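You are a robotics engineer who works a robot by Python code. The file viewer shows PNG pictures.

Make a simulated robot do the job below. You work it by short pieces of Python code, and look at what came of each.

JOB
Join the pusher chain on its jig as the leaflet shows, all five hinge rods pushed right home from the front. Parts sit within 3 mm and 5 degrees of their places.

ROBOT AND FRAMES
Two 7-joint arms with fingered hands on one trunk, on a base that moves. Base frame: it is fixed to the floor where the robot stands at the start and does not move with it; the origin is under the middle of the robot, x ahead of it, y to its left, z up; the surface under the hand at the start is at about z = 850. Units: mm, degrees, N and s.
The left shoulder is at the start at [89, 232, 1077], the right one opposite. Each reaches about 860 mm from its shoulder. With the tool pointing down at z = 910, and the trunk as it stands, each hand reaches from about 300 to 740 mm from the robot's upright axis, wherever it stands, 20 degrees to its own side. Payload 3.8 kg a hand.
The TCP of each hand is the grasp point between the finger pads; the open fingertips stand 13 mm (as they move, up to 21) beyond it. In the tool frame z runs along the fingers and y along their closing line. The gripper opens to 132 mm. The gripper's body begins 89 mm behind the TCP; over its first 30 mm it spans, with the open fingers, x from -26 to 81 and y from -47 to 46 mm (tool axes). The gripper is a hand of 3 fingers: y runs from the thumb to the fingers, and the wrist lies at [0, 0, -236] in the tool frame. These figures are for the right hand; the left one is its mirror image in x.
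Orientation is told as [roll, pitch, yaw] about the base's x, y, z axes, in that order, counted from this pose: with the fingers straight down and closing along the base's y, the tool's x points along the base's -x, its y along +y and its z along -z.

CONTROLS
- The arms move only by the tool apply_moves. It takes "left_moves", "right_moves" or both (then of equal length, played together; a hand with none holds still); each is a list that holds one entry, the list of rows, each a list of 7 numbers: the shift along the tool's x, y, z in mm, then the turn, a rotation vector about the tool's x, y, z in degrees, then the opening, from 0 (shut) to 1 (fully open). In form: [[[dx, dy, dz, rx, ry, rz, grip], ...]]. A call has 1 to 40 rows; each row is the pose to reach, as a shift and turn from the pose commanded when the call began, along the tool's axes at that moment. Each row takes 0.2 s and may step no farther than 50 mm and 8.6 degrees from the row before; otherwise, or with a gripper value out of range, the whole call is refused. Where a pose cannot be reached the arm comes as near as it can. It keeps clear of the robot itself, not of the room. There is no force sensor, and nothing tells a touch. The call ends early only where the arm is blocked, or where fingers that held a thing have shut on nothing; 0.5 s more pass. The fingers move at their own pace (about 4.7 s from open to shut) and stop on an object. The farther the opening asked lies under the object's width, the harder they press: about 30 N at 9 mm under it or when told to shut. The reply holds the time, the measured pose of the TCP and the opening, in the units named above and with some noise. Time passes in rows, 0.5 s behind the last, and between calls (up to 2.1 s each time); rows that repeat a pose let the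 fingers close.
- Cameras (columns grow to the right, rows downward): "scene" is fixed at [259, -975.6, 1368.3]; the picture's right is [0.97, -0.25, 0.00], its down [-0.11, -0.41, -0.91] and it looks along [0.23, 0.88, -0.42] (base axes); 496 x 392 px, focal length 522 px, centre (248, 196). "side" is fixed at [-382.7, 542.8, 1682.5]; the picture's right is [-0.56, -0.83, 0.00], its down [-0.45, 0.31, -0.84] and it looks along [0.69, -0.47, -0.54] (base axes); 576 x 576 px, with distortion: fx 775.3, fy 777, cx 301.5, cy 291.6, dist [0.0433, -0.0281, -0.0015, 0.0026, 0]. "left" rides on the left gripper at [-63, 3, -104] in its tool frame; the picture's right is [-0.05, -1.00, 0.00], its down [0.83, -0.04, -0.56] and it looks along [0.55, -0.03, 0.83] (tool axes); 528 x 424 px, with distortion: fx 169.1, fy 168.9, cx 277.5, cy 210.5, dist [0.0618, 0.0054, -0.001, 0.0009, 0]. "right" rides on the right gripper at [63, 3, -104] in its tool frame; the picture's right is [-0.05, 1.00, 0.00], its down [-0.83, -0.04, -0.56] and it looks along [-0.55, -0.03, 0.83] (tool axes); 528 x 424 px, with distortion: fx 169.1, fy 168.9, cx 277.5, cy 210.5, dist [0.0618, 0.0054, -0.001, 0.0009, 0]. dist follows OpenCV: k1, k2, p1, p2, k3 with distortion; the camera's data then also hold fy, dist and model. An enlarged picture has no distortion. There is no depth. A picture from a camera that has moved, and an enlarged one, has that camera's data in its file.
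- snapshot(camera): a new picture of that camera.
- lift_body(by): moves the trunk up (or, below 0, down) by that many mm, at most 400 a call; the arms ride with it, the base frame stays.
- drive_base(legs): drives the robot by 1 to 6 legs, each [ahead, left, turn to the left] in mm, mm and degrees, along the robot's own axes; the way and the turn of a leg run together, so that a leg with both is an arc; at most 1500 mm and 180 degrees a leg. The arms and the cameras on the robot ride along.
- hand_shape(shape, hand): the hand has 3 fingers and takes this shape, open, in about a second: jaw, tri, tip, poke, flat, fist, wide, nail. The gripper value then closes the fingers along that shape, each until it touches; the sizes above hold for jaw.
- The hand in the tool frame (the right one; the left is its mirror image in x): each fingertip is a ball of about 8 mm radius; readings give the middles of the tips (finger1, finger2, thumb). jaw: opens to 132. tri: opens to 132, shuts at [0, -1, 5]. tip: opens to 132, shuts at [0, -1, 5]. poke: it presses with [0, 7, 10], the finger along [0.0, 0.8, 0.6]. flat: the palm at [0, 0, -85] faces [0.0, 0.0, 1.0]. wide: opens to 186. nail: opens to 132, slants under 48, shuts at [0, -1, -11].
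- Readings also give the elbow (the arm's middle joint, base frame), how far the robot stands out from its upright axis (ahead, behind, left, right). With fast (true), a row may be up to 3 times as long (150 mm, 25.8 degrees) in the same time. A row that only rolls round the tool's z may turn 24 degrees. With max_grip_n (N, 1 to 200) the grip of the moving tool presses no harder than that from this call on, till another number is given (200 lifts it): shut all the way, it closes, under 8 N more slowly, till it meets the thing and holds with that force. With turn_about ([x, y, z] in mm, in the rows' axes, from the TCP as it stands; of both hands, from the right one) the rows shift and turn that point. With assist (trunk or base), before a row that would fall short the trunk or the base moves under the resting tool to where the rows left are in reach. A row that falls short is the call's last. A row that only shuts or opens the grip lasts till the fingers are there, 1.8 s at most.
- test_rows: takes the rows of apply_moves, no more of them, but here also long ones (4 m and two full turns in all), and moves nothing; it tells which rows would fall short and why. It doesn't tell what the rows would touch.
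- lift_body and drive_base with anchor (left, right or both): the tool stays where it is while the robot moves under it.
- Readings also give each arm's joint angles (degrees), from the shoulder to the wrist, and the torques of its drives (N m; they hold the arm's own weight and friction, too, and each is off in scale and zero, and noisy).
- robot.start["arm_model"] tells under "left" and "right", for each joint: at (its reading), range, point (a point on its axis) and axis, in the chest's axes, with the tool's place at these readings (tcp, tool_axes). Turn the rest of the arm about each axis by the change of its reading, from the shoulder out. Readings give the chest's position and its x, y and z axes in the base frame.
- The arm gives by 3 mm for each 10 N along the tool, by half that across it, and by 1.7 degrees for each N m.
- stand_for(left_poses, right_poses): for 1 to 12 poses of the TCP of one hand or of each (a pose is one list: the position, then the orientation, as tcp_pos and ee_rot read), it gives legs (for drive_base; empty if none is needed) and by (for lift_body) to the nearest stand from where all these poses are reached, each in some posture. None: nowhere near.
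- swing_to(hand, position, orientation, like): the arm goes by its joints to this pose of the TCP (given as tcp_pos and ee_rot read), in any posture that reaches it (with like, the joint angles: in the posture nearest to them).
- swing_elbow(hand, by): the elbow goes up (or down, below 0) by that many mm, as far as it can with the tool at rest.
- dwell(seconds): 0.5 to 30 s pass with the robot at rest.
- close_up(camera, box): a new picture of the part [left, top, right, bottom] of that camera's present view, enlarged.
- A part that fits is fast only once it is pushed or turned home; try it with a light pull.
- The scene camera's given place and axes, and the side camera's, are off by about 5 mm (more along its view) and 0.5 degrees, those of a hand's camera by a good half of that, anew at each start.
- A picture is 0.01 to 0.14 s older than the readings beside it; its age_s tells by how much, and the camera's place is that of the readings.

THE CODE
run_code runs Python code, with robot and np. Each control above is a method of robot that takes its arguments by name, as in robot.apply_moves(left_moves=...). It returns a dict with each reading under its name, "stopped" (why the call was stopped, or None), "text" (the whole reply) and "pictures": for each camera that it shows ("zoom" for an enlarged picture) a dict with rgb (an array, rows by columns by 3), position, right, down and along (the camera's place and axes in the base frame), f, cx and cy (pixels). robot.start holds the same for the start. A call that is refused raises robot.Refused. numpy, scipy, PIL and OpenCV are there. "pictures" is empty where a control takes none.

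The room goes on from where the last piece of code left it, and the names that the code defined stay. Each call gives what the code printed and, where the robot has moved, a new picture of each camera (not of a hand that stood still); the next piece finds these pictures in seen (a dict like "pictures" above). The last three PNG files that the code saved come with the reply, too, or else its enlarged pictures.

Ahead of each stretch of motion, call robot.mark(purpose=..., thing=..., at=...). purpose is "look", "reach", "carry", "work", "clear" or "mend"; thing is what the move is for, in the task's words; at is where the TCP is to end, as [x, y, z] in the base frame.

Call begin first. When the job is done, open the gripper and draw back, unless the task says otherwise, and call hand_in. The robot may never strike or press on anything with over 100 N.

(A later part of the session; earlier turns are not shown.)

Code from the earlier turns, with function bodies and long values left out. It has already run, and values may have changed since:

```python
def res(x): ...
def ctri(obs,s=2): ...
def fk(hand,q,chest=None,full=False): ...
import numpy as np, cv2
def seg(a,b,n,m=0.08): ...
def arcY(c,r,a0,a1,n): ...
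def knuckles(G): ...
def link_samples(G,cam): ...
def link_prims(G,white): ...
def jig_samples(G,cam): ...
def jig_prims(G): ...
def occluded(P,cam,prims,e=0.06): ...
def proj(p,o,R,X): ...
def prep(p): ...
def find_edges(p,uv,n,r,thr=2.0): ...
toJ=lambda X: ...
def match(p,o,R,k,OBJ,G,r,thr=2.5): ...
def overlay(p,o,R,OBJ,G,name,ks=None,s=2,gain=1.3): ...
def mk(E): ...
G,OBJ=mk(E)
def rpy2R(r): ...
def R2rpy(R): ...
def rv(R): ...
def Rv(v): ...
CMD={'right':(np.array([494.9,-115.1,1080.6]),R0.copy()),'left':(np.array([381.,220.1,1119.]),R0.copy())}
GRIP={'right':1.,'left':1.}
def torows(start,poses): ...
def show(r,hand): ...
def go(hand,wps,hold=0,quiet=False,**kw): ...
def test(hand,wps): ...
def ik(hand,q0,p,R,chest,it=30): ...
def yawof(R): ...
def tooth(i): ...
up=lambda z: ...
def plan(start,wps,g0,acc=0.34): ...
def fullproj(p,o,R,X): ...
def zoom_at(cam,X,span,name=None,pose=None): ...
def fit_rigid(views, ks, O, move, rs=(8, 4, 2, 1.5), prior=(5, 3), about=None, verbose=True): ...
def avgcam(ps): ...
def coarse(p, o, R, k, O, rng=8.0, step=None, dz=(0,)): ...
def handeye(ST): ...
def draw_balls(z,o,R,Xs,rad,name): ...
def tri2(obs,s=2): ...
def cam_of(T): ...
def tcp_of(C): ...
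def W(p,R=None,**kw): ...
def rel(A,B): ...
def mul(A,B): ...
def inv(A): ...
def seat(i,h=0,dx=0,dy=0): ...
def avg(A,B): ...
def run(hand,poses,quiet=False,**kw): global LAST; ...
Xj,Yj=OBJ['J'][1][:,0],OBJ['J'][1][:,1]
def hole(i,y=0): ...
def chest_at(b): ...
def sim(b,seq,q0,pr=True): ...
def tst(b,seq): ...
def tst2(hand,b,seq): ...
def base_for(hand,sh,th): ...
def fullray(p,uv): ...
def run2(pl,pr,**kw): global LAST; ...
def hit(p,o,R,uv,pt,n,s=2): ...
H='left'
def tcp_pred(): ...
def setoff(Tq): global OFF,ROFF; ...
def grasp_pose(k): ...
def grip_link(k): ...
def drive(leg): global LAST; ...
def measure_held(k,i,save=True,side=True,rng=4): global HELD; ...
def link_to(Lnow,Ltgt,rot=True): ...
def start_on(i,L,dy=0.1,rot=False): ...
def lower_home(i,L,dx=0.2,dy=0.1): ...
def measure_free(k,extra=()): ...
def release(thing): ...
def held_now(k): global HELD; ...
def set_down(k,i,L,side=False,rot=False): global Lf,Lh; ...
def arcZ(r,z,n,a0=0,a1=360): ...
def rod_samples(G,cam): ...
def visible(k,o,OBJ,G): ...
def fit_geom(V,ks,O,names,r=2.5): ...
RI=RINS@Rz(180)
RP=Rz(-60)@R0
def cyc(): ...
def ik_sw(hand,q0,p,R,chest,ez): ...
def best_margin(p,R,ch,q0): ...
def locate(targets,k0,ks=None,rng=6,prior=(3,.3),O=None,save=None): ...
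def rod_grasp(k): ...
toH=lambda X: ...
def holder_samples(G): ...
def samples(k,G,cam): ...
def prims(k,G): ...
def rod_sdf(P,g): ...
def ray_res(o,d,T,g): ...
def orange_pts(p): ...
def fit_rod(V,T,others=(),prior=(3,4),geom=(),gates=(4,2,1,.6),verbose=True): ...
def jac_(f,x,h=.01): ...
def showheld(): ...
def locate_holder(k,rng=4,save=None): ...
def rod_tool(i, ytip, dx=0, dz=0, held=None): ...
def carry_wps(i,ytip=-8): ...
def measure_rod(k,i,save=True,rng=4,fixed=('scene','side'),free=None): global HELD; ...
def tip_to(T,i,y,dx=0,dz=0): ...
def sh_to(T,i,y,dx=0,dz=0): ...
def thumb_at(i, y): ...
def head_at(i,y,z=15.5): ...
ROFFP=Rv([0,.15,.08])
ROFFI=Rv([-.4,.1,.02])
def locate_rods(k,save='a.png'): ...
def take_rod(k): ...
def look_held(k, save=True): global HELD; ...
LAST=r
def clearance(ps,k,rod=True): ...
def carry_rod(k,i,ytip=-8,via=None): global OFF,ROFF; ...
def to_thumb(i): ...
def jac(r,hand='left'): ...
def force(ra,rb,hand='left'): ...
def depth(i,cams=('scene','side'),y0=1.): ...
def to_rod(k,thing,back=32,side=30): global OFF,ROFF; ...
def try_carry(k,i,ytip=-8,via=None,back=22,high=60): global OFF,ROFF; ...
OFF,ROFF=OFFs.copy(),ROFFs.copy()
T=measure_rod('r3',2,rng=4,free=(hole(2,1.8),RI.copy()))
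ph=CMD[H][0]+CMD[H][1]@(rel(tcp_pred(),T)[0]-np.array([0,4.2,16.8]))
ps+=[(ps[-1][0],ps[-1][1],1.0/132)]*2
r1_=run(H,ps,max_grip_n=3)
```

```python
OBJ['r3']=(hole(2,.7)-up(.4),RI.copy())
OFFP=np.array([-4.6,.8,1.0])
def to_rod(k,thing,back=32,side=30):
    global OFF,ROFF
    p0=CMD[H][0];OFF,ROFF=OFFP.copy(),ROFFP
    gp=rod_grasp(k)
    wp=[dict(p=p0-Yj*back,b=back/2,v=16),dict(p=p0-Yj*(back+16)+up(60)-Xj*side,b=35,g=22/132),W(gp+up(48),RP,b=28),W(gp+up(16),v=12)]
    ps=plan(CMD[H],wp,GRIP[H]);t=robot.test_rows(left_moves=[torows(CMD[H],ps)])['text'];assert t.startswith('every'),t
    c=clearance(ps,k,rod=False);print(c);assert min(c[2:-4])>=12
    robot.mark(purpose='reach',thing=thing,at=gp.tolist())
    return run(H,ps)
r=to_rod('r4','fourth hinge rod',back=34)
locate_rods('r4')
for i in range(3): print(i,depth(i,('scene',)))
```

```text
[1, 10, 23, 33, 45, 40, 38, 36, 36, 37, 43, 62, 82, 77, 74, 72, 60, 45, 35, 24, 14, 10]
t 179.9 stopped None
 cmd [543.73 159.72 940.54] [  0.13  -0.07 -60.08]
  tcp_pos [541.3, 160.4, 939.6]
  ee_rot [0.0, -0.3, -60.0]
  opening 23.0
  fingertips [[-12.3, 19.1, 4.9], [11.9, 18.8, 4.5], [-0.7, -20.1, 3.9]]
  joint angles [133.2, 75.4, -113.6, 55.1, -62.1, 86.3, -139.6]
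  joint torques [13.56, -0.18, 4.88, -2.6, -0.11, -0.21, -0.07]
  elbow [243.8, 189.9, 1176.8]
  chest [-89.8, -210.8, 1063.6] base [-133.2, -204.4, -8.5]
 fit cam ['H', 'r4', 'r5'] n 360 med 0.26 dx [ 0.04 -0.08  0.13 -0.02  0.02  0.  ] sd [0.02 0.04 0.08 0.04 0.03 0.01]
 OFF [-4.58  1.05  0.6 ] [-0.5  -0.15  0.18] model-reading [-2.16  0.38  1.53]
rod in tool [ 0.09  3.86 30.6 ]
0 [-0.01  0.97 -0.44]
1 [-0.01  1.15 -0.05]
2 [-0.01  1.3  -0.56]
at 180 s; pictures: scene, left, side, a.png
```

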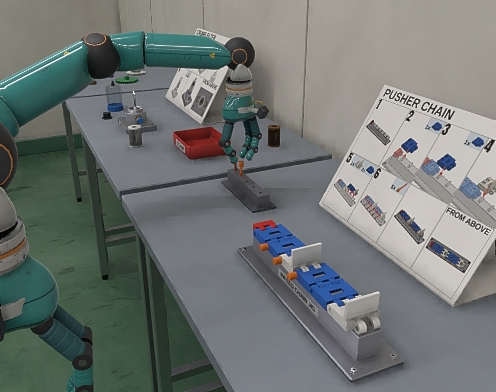

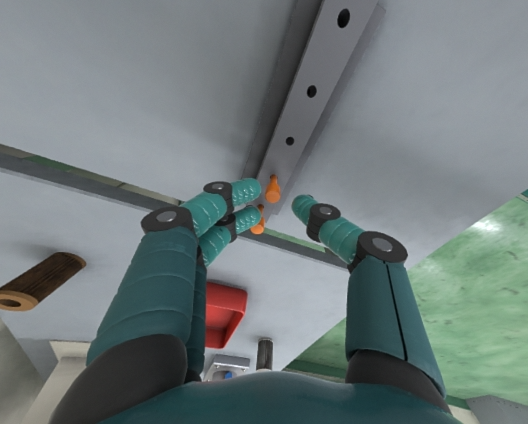

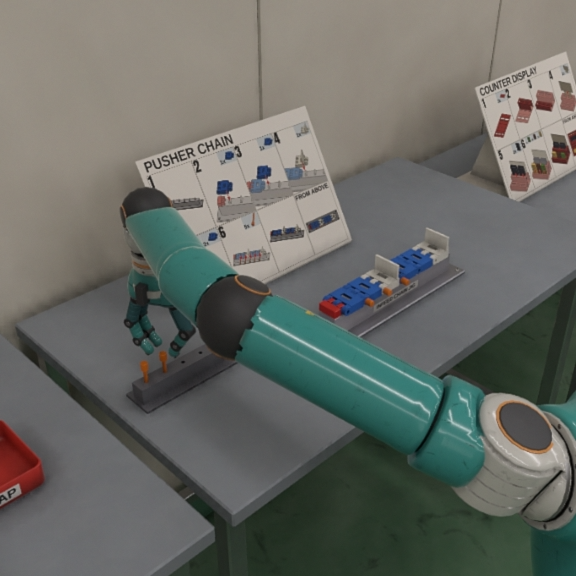

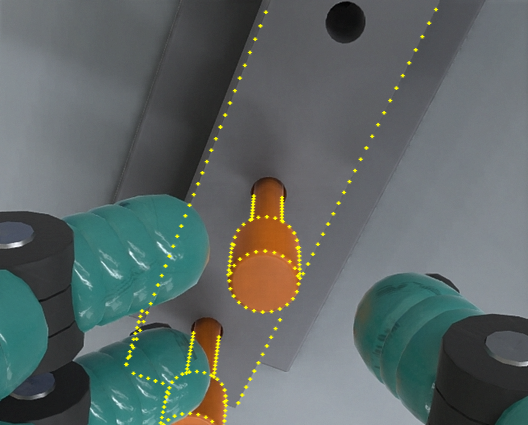

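```python
take_rod('r4')
print(LAST['left_fingertips'])
robot.mark(purpose='carry',thing='fourth hinge rod',at=hole(3,-77).tolist())
r=go(H,[dict(p=CMD[H][0]+up(44),v=8)])
Tf=look_held('r4')
OFFI=np.array([-3.8,0.,0.6])
for via in (60,90,120): try_carry('r4',3,via=via,back=28,high=62)
```

```text
t 182.5 stopped None
 cmd [543.71 159.47 924.94] [  0.12   0.51 -60.18]
  tcp_pos [540.3, 160.8, 923.5]
  ee_rot [-0.1, 0.5, -59.9]
  opening 3.2
  fingertips [[-12.2, 9.5, 5.7], [12.3, 6.6, 5.5], [0.0, -9.7, 3.4]]
  joint angles [131.7, 74.9, -113.7, 55.5, -62.3, 85.2, -139.1]
  joint torques [13.15, 0.2, 4.62, -2.7, -0.06, -0.09, -0.08]
  elbow [246.2, 186.5, 1175.1]
  chest [-89.9, -210.7, 1063.6] base [-133.2, -204.4, -8.5]
[[-12.2, 9.5, 5.7], [12.3, 6.6, 5.5], [0.0, -9.7, 3.4]]
t 184.2 stopped None
 cmd [543.71 159.47 968.94] [  0.12   0.51 -60.18]
  tcp_pos [541.0, 160.8, 967.5]
  ee_rot [-0.1, 0.4, -59.9]
  opening 3.2
  fingertips [[-12.2, 9.5, 5.7], [12.3, 6.6, 5.5], [0.0, -9.7, 3.4]]
  joint angles [135.0, 73.9, -112.3, 51.4, -63.1, 91.1, -140.5]
  joint torques [13.71, -0.85, 4.63, -2.69, -0.03, 0.02, -0.16]
  elbow [245.4, 179.9, 1188.4]
  chest [-89.9, -210.8, 1063.6] base [-133.3, -204.4, -8.5]
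 rodfit n [137, 109] med 0.044 dx [-0.38 -1.44  1.1   0.26 -0.43] sd [0.02 0.02 0.04 0.05 0.05]
rod [541.79 161.62 954.24] tip [541.78 161.15 899.64]
 rodfit n [118] med 0.116 dx [-0.   -0.72  0.98  0.08 -0.55] sd [0.03 0.03 0.07 0.05 0.05]
 held [-0.01  3.57 15.18] tilt [-0.98 -0.34] tip [-0.94  3.24 69.77]
60 28 62 22 [11, 11, 12, 15, 21, 34, 61, 49, 23, 15, 16, 23, 29, 36, 34, 26, 24, 19, 12, 7, 5] every row is in reach
left fingertips at the last pose, as now bent (base frame): [[451.0, -370.0, 920.0], [450.0, -372.0, 896.0], [453.0, -388.0, 908.0]]
90 28 62 23 [11, 11, 12, 15, 21, 31, 55, 63, 38, 20, 19, 23, 30, 37, 46, 38, 25, 20, 13, 11, 7, 5] every row is in reach
left fingertips at the last pose, as now bent (base frame): [[451.0, -370.0, 920.0], [450.0, -372.0, 896.0], [453.0, -388.0, 908.0]]
120 28 62 24 [11, 11, 12, 15, 21, 30, 49, 66, 53, 33, 25, 25, 31, 39, 46, 45, 36, 25, 17, 9, 9, 7, 5] every row is in reach
left fingertips at the last pose, as now bent (base frame): [[451.0, -370.0, 920.0], [450.0, -372.0, 896.0], [453.0, -388.0, 908.0]]
at 184 s; pictures: scene, left, side, a.png, b.png, c.png
```

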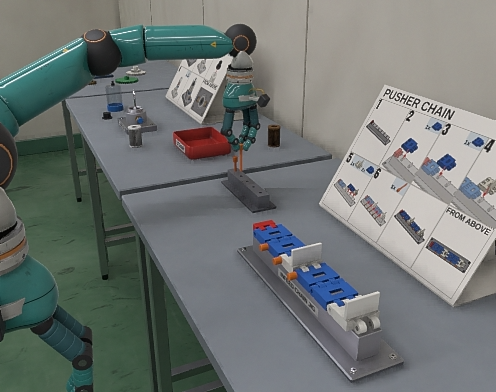

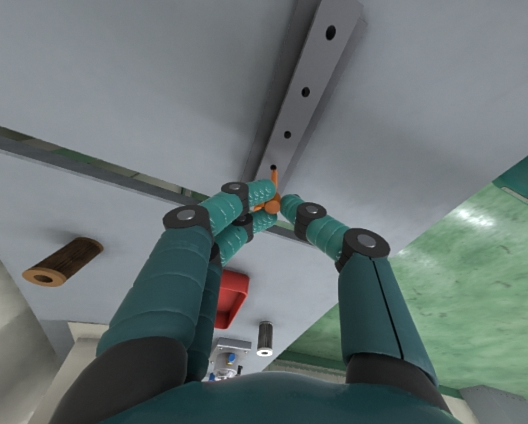

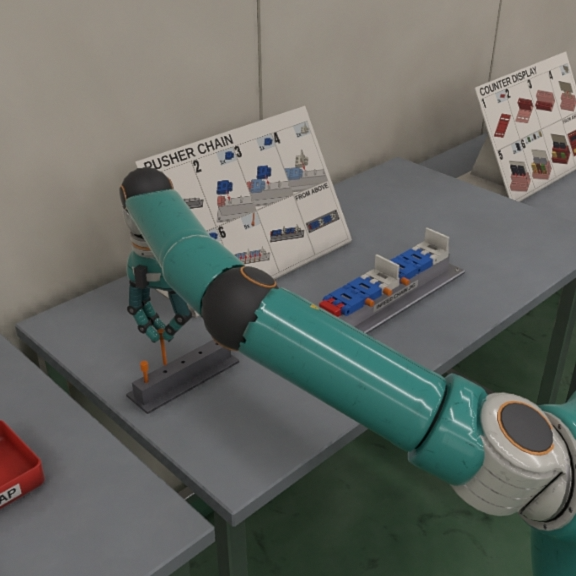

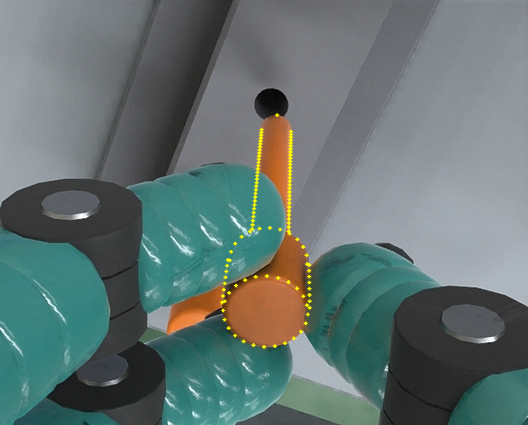

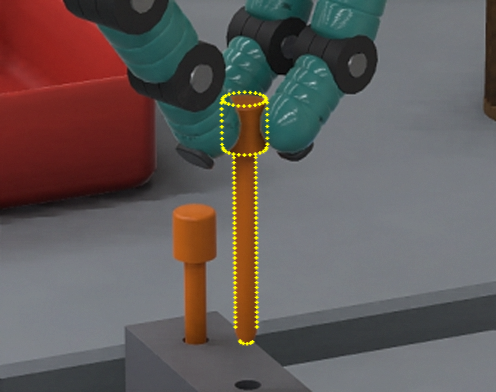

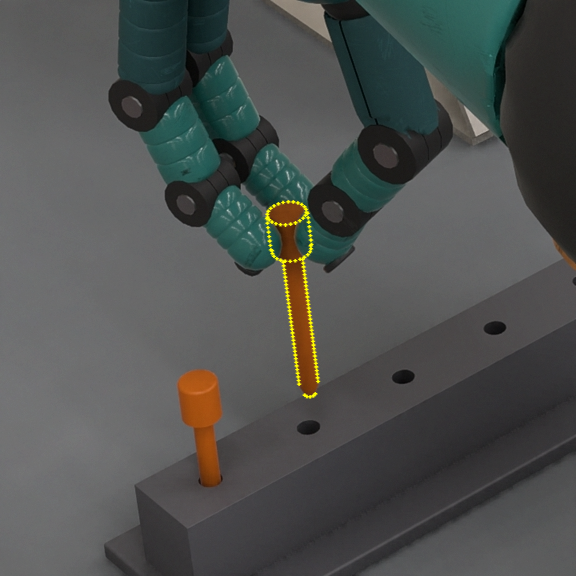

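```python
ps=try_carry('r4',3,via=72,back=30,high=64)
OFF,ROFF=OFFI.copy(),ROFFI
r=run(H,ps)
T=measure_rod('r4',3)
```

```text
72 30 64 22 [11, 12, 13, 16, 22, 36, 62, 50, 25, 18, 19, 26, 33, 42, 39, 28, 23, 17, 12, 7, 5] every row is in reach
left fingertips at the last pose, as now bent (base frame): [[451.0, -370.0, 920.0], [450.0, -372.0, 896.0], [453.0, -388.0, 908.0]]
t 189.0 stopped None
 cmd [ 447.8  -379.9   908.24] [ 25.09 -89.11 -14.83]
  tcp_pos [445.9, -379.5, 907.4]
  ee_rot [2.1, -89.1, 8.3]
  opening 2.8
  fingertips [[-12.2, 9.5, 5.7], [12.3, 6.6, 5.5], [0.0, -9.7, 3.4]]
  joint angles [139.2, -3.1, -125.4, 78.9, -130.3, 100.6, 50.9]
  joint torques [14.27, 5.24, 2.68, -2.85, -0.47, 0.66, -0.06]
  elbow [214.4, -212.8, 1125.9]
  chest [-90.0, -210.8, 1063.8] base [-133.3, -204.4, -8.5]
 fit cam ['B1', 'B2', 'W2', 'B3', 'B4', 'W1'] n 680 med 0.45 dx [ 0.29 -0.07 -0.1   0.05 -0.01  0.12] sd [0.05 0.01 0.02 0.01 0.02 0.02]
 OFF [-2.97 -0.27  0.27] [-0.32 -0.05  0.39] model-reading [-1.08 -0.67  1.11]
 rodfit n [100, 140, 97] med 0.100 dx [-0.67  0.54 -1.23  0.11  0.41] sd [0.03 0.02 0.05 0.05 0.05]
 held [-0.65  4.12 13.94] tilt [-0.57 -0.46] tip [-1.19  3.69 68.53]
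TIP [-0.46 -8.49  0.14] SHOULDER [ -0.22 -63.09   0.38] tilt x,z deg [-0.25 -0.25]
at 189 s; pictures: scene, left, side, a.png, b.png, c.png
```

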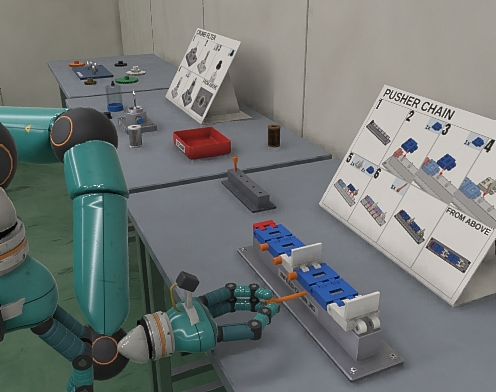

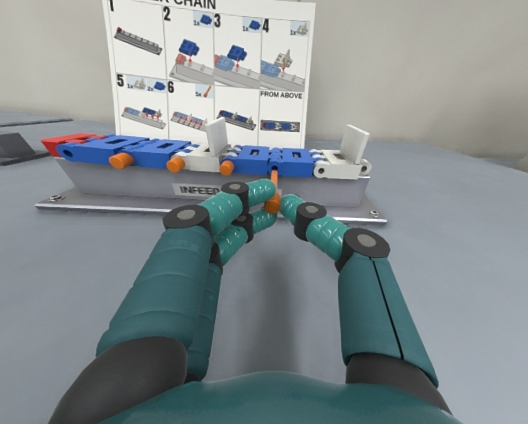

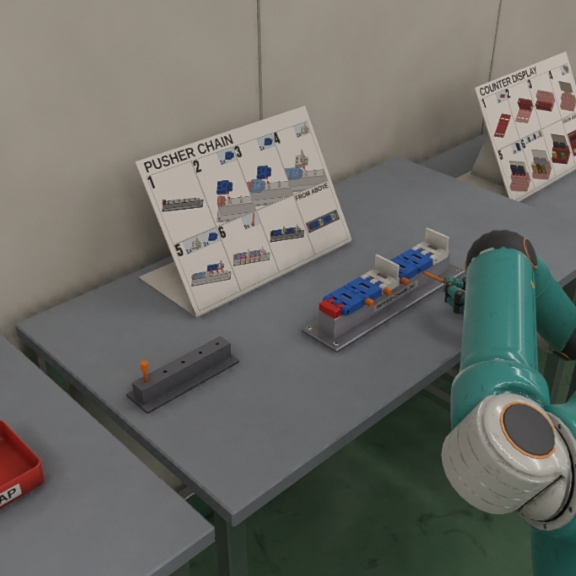

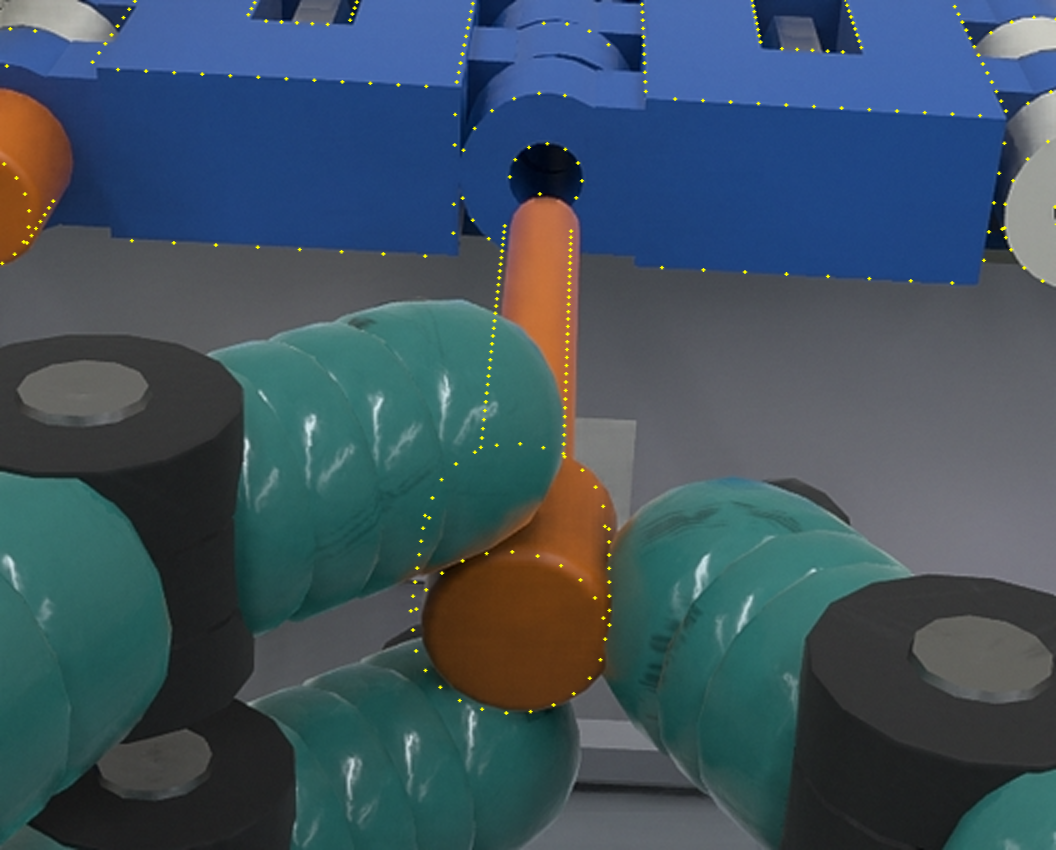

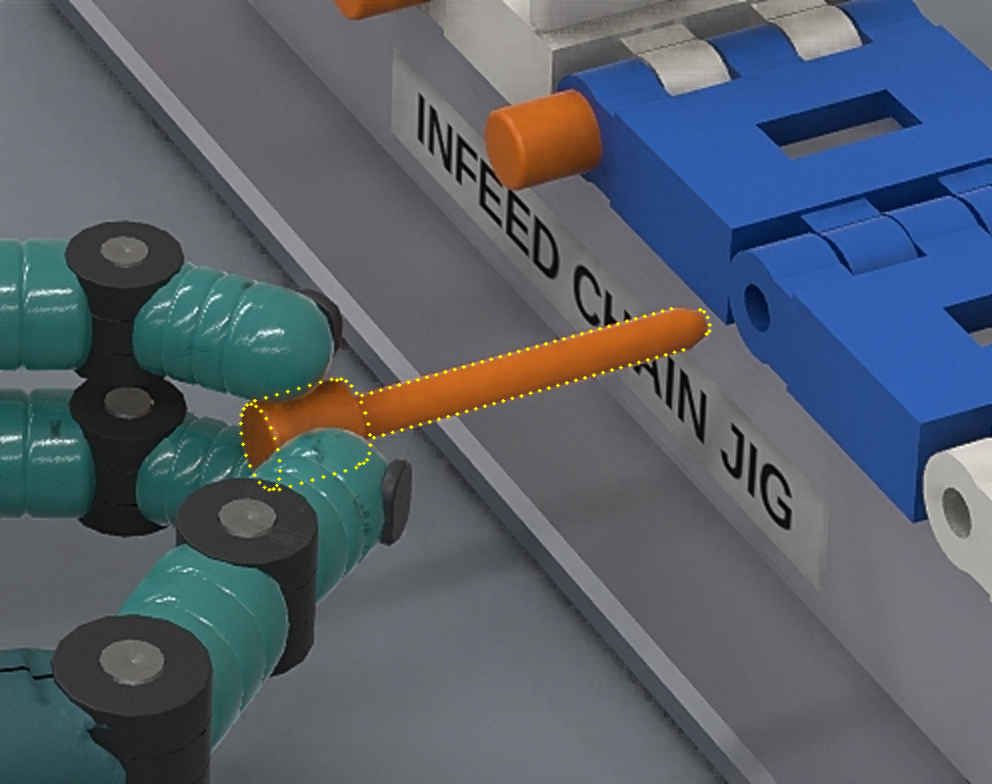

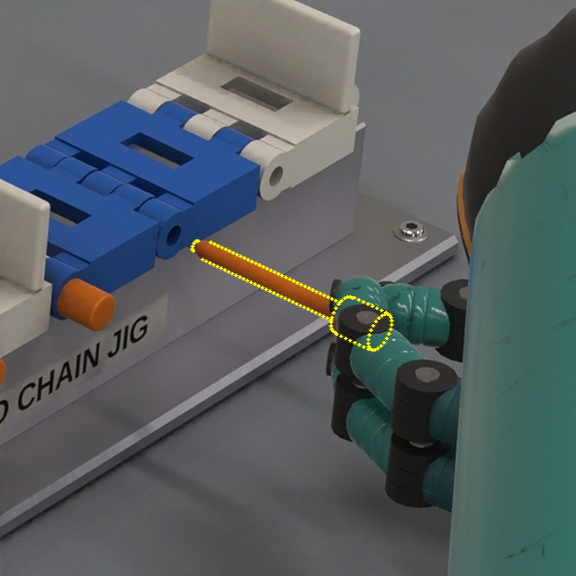

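```python
robot.mark(purpose='work',thing='fourth hinge rod',at=hole(3,-16).tolist())
rfree=LAST
r=go(H,[dict(p=tip_to(T,3,-3,-.2,0),v=3,b=1),dict(p=tip_to(T,3,7,-.2,0),v=2.5)])
T=measure_rod('r4',3,rng=3);print(force(rfree,LAST)[0])
```

```text
t 190.6 stopped None
 cmd [ 463.1  -377.49  908.11] [ 25.09 -89.11 -14.83]
  tcp_pos [461.6, -377.1, 908.3]
  ee_rot [2.2, -89.1, 7.9]
  opening 2.8
  fingertips [[-12.2, 9.5, 5.7], [12.2, 6.3, 4.6], [0.0, -9.7, 3.4]]
  joint angles [138.7, -2.2, -126.3, 77.5, -131.3, 98.6, 50.1]
  joint torques [14.13, 4.86, 3.03, -3.97, -0.54, 0.67, -0.1]
  elbow [221.8, -210.6, 1126.9]
  chest [-89.9, -210.7, 1063.8] base [-133.2, -204.4, -8.5]
 fit cam ['B1', 'B2', 'W2', 'B3', 'B4', 'W1'] n 662 med 0.48 dx [ 0.48 -0.16 -0.17  0.09 -0.01  0.22] sd [0.05 0.01 0.02 0.01 0.02 0.03]
 OFF [-3.13 -0.11  1.14] [-0.34 -0.03  0.22] model-reading [-1.63 -0.5   0.94]
 rodfit n [105, 118, 79] med 0.100 dx [ 0.17 -0.08  0.11 -0.18  0.22] sd [0.03 0.02 0.04 0.05 0.06]
 held [-0.48  4.04 14.05] tilt [-0.35 -0.27] tip [-0.82  3.78 68.64]
TIP [-0.28  6.99  0.46] SHOULDER [ -0.02 -47.61   0.93] tilt x,z deg [-0.27 -0.49]
[ 2.1   1.31 -0.39]
at 191 s; pictures: scene, left, side, a.png, b.png, c.png
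```

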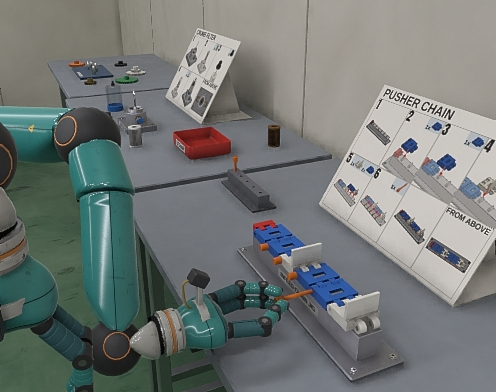

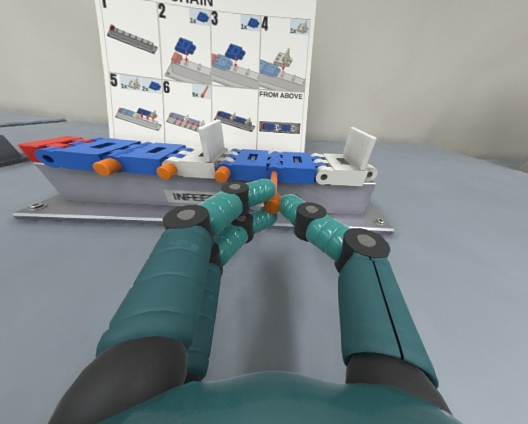

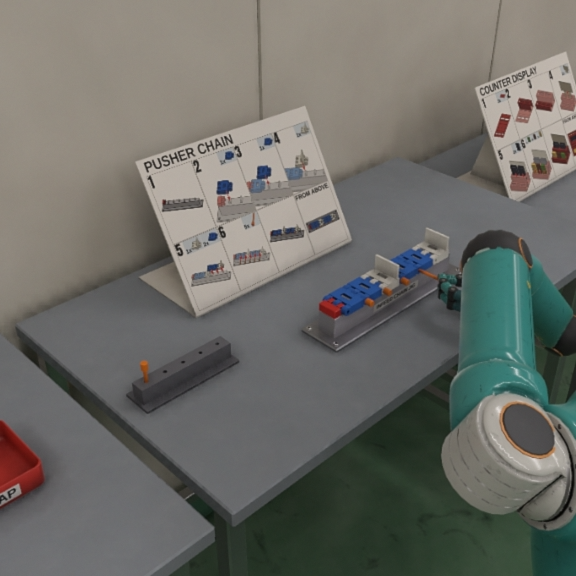

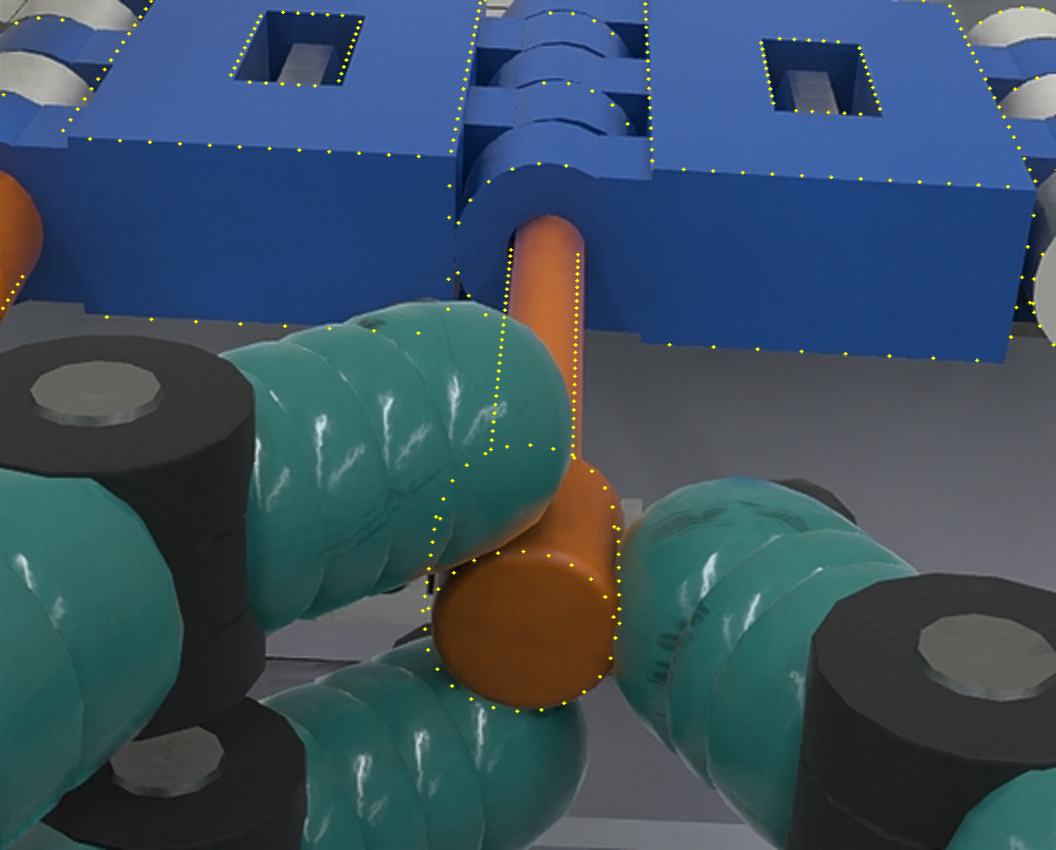

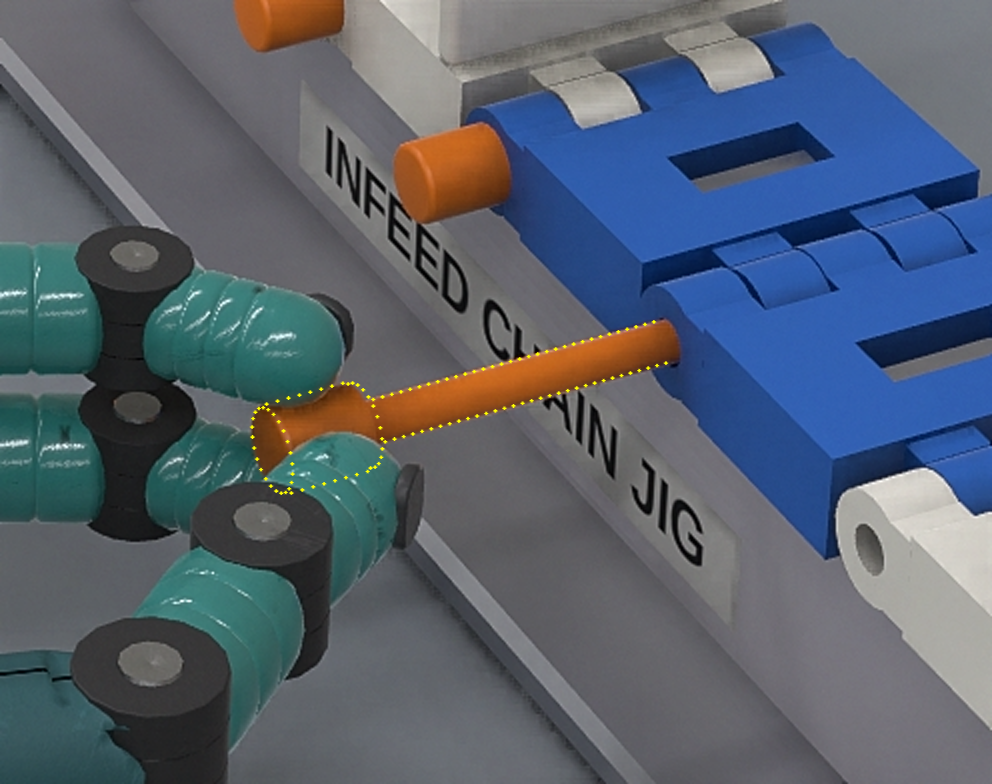

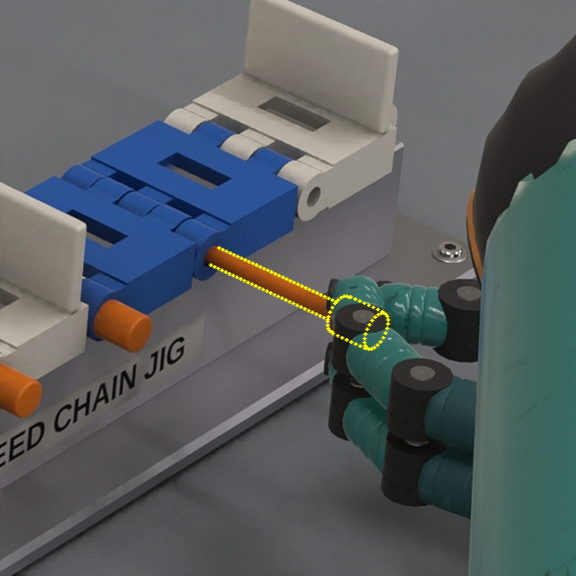

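```python
r=go(H,[dict(p=sh_to(T,3,-42,0,0),v=3,b=2),dict(p=sh_to(T,3,-22,0,-.2),v=4.5)])
T=measure_rod('r4',3,rng=3);print(force(rfree,LAST)[0])
```

```text
t 192.3 stopped None
 cmd [ 488.33 -373.09  906.98] [ 25.09 -89.11 -14.83]
  tcp_pos [487.5, -371.1, 908.1]
  ee_rot [1.5, -89.1, 8.8]
  opening 2.8
  fingertips [[-12.2, 9.5, 5.7], [12.2, 6.3, 4.6], [0.0, -9.7, 3.4]]
  joint angles [137.4, -1.0, -127.9, 74.3, -132.8, 95.2, 48.7]
  joint torques [14.75, 5.12, 2.63, -3.14, -0.51, 0.62, -0.1]
  elbow [225.9, -204.6, 1120.3]
  chest [-89.9, -210.7, 1063.8] base [-133.3, -204.4, -8.5]
 fit cam ['B1', 'B2', 'W2', 'B3', 'B4', 'W1'] n 667 med 0.45 dx [-0.12  0.08  0.01 -0.03 -0.04 -0.14] sd [0.04 0.01 0.02 0.01 0.02 0.02]
 OFF [-3.21  0.19  1.53] [-0.5   0.02 -0.14] model-reading [-2.37 -1.8   0.41]
 rodfit n [73, 63, 34] med 0.089 dx [ 0.27 -0.38  0.87 -0.18 -0.81] sd [0.03 0.03 0.05 0.13 0.13]
 held [-0.22  3.66 14.92] tilt [-1.16 -0.1 ] tip [-1.33  3.57 69.51]
TIP [ 0.08 33.47  0.13] SHOULDER [  0.16 -21.13  -0.11] tilt x,z deg [-0.08  0.25]
[0.64 0.18 0.53]
at 192 s; pictures: scene, left, side, a.png, b.png, c.png
```

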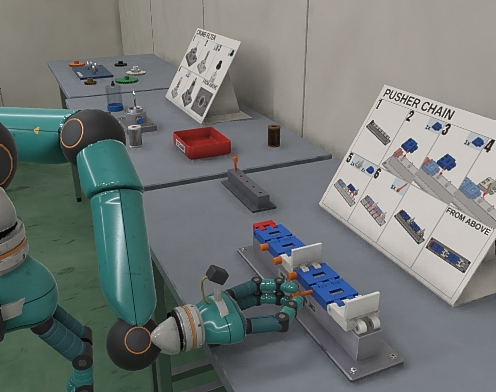

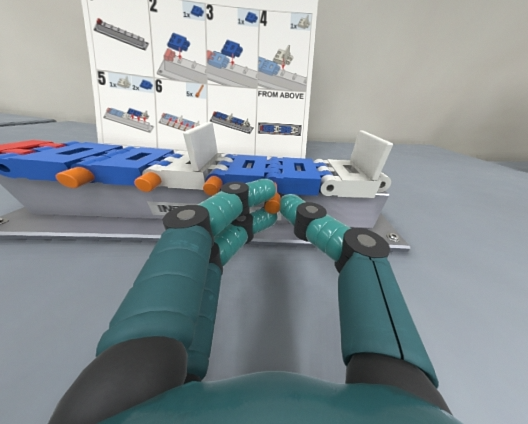

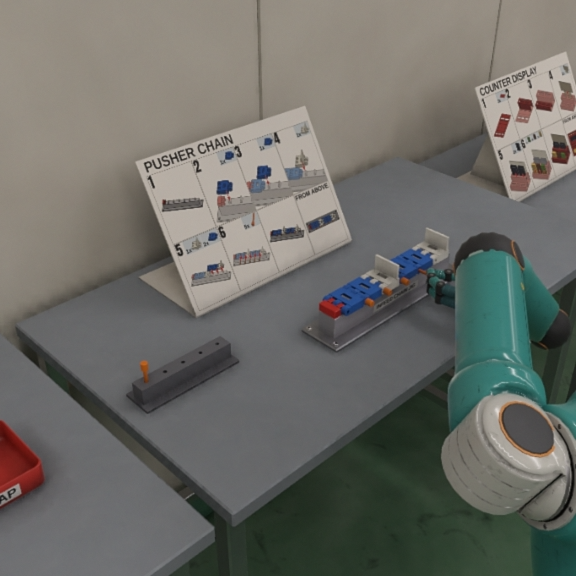

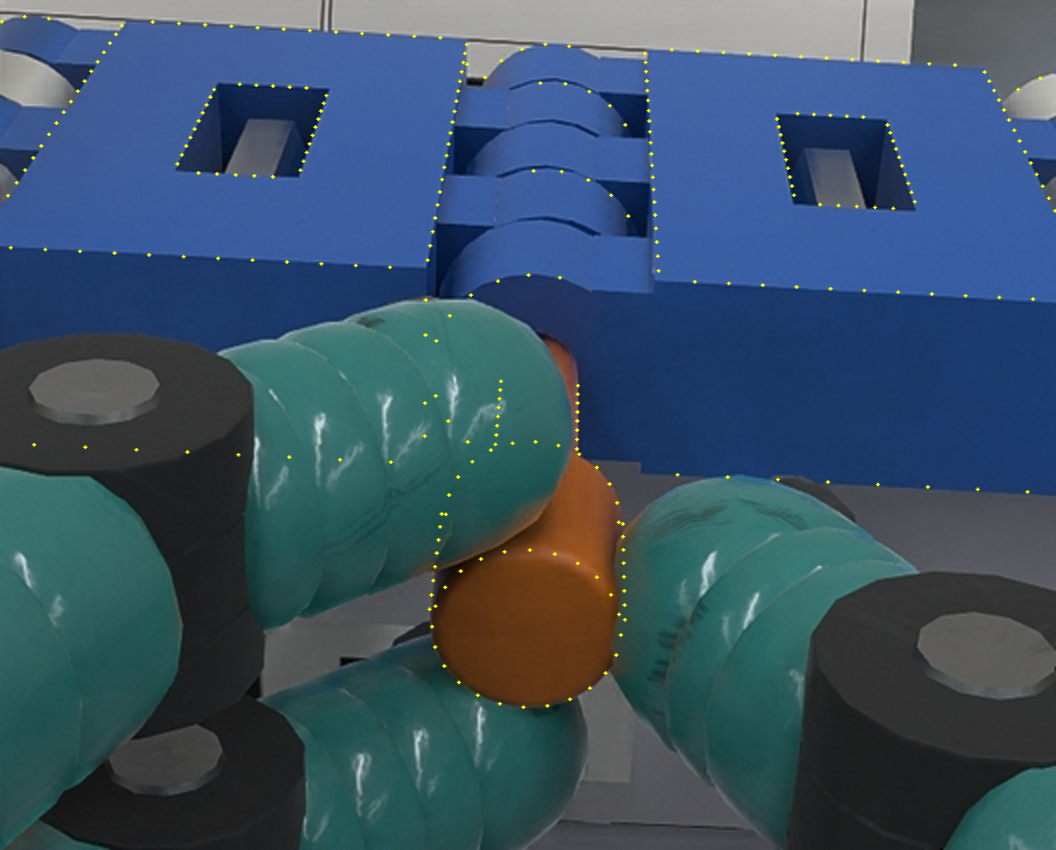

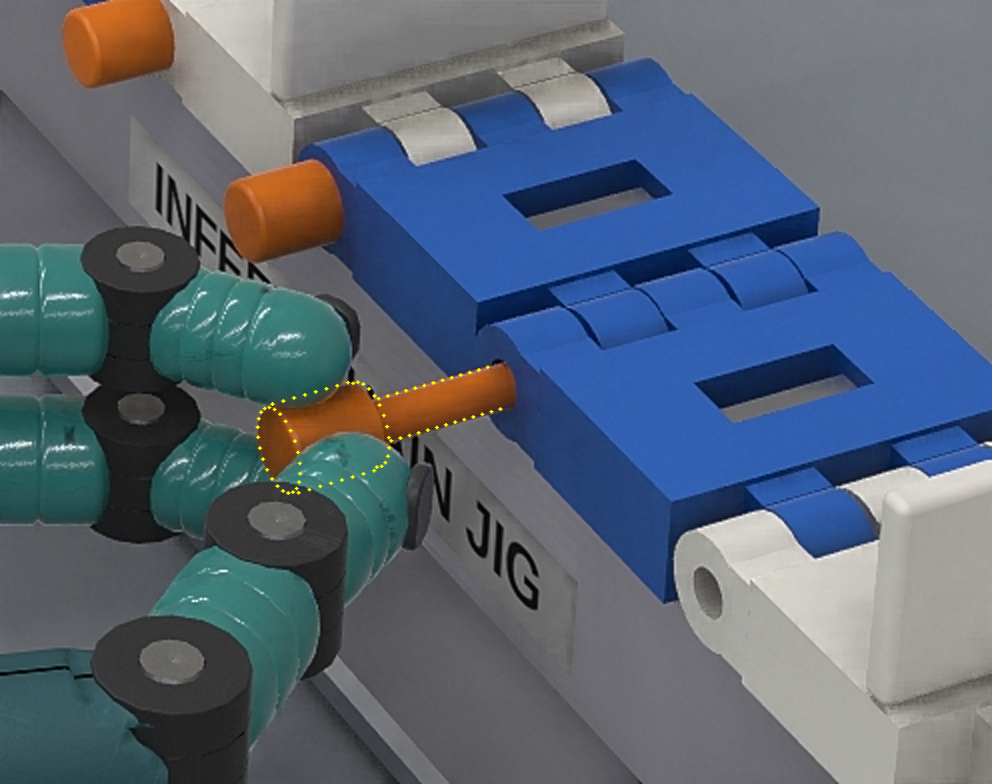

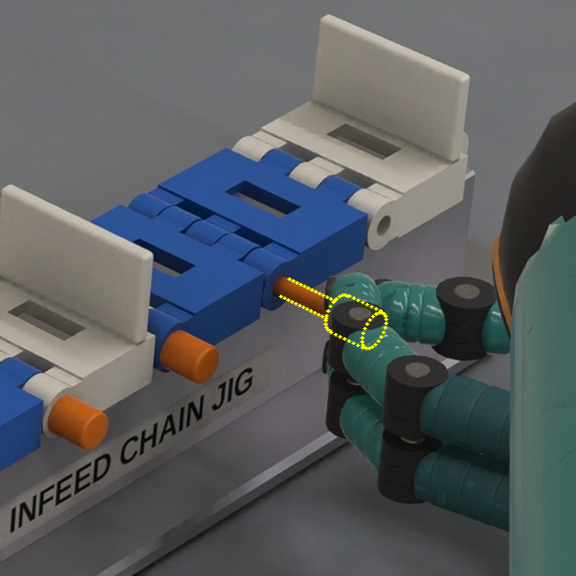

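```python
r=go(H,[dict(p=sh_to(T,3,-4,0,-.3),v=4.5)])
F=force(rfree,LAST)[0];print(F)
if np.linalg.norm(F)<4:
    p0,Rc=CMD[H];g=16/132
    ps=[(p0,Rc,g)]+plan((p0,Rc),[dict(p=p0-Yj*21,v=12,b=4),dict(p=thumb_at(3,-24)-Xj*1.5,v=12)],g)
    r=run(H,ps)
    T=measure_rod('r4',3,rng=3,free=(hole(3,-4.5),RI.copy()))
```

```text
t 193.9 stopped None
 cmd [ 505.18 -369.98  906.79] [ 25.09 -89.11 -14.83]
  tcp_pos [503.6, -370.4, 906.8]
  ee_rot [2.4, -89.1, 7.8]
  opening 2.8
  fingertips [[-12.2, 9.5, 5.7], [12.2, 6.3, 4.6], [0.0, -9.7, 3.4]]
  joint angles [136.5, -0.4, -128.8, 72.2, -133.7, 93.1, 47.7]
  joint torques [15.67, 5.27, 2.48, -3.14, -0.55, 0.69, -0.08]
  elbow [234.8, -198.2, 1116.2]
  chest [-89.9, -210.7, 1063.8] base [-133.2, -204.4, -8.5]
[ 0.33 -0.38  1.86]
t 196.0 stopped None
 cmd [ 482.27 -350.17  907.25] [ 25.09 -89.11 -14.83]
  tcp_pos [481.8, -349.8, 908.4]
  ee_rot [0.0, -89.1, 10.2]
  opening 16.5
  fingertips [[-12.3, 16.4, 5.5], [12.5, 16.1, 5.7], [-0.2, -17.1, 3.7]]
  joint angles [138.7, 2.1, -128.2, 81.8, -133.3, 97.5, 52.3]
  joint torques [14.88, 4.75, 2.62, -3.25, -0.43, 0.68, -0.14]
  elbow [237.7, -190.5, 1132.1]
  chest [-89.9, -210.7, 1063.8] base [-133.3, -204.4, -8.5]
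 fit cam ['B1', 'B2', 'W2', 'B3', 'B4', 'W1'] n 707 med 0.43 dx [-0.04  0.02  0.04 -0.03  0.04 -0.02] sd [0.04 0.01 0.02 0.01 0.02 0.02]
 OFF [-3.19  0.83  1.84] [-0.52  0.07 -0.1 ] model-reading [-2.72  0.46  0.69]
 rodfit n [57, 61, 45] med 0.045 dx [ 0.34  0.01 -0.8   0.4  -0.28] sd [0.03 0.02 0.03 0.19 0.21]
TIP [ 0.37 49.29 -0.07] SHOULDER [-0.01 -5.3  -0.34] tilt x,z deg [0.4  0.28]
at 196 s; pictures: scene, left, side, a.png, b.png, c.png
```

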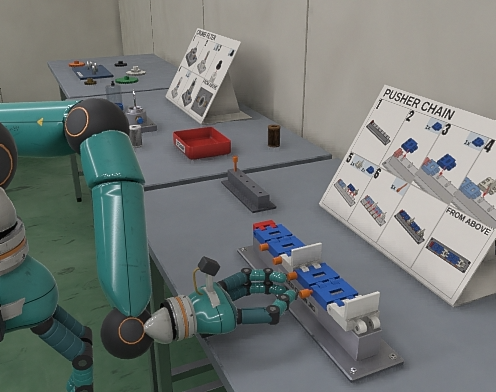

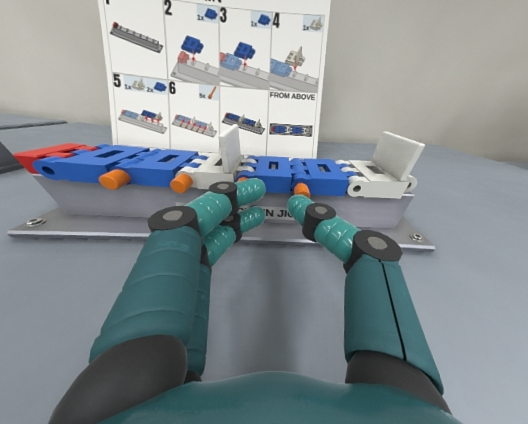

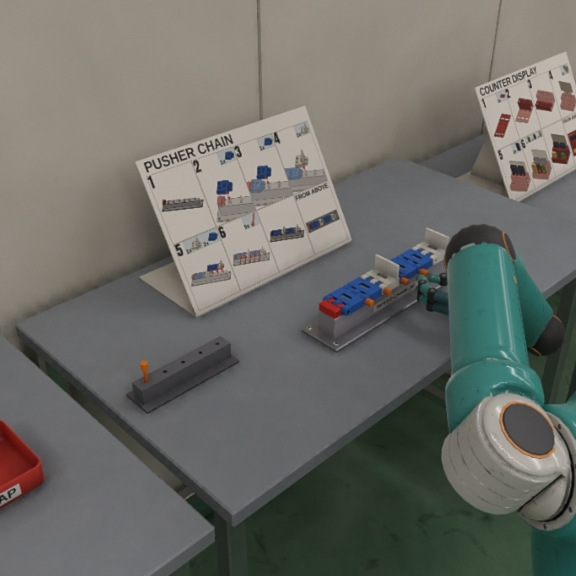

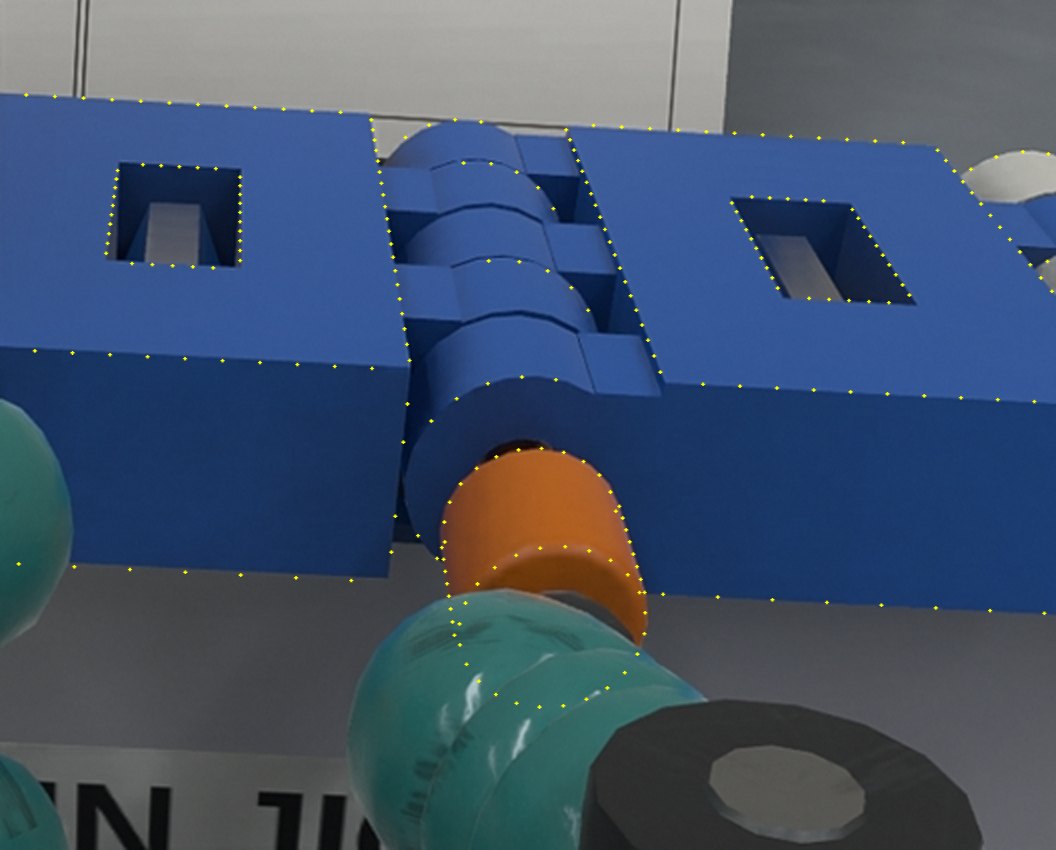

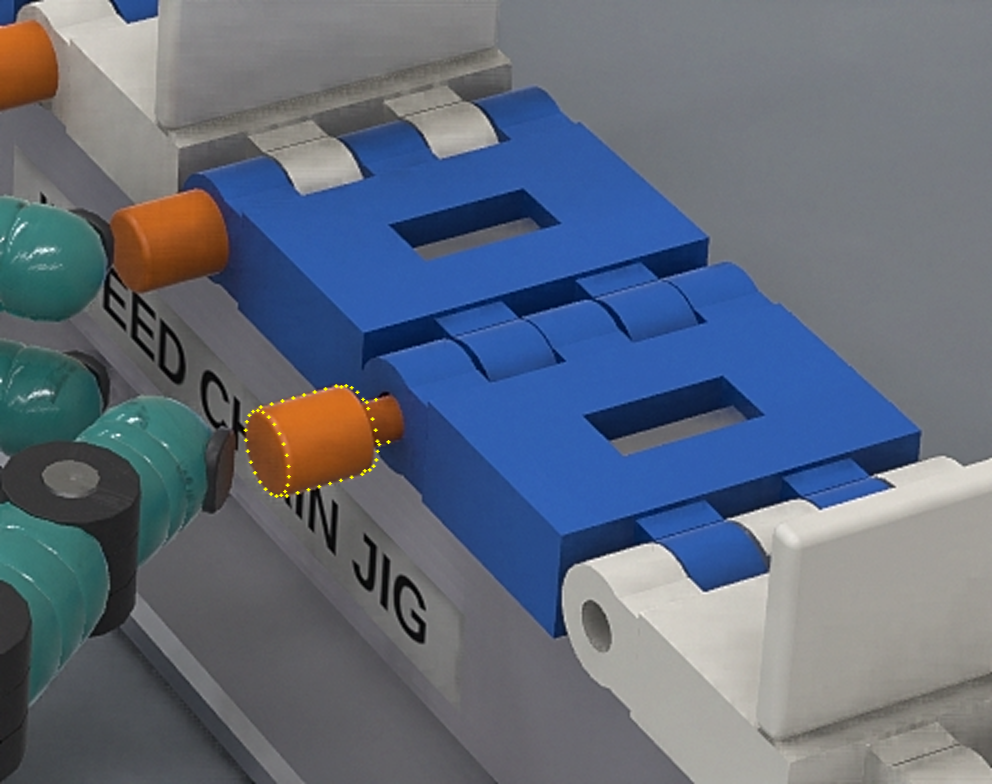

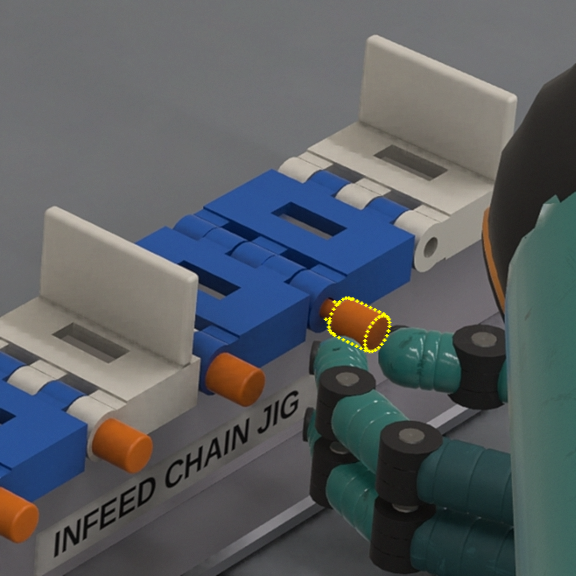

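```python
r0=LAST
r=go(H,[dict(p=thumb_at(3,-20)-Xj*1.5,v=2.5,b=1),dict(p=thumb_at(3,-9)-Xj*1.5,v=2.5)])
print(force(r0,LAST)[0]);print(depth(3,('scene',)),depth(3,('side',)))
a=zoom_at('scene',hole(3,-5),100,'a.png')
```

```text
t 197.6 stopped None
 cmd [ 497.01 -348.24  906.95] [ 25.09 -89.11 -14.83]
  tcp_pos [493.3, -346.8, 906.9]
  ee_rot [1.8, -89.0, 8.3]
  opening 16.3
  fingertips [[-12.3, 16.4, 5.5], [12.5, 16.1, 5.7], [0.3, -16.4, 2.9]]
  joint angles [137.9, 2.5, -128.9, 79.9, -134.1, 95.8, 51.5]
  joint torques [14.57, 6.23, 1.78, -4.33, -0.43, 0.61, -0.18]
  elbow [238.1, -191.2, 1130.1]
  chest [-90.4, -210.8, 1063.8] base [-133.3, -204.4, -8.5]
[ 0.69  4.68 -0.75]
[-0.4   2.06  0.06] [-0.04  1.83 -0.68]
at 198 s; pictures: scene, left, side, a.png
```

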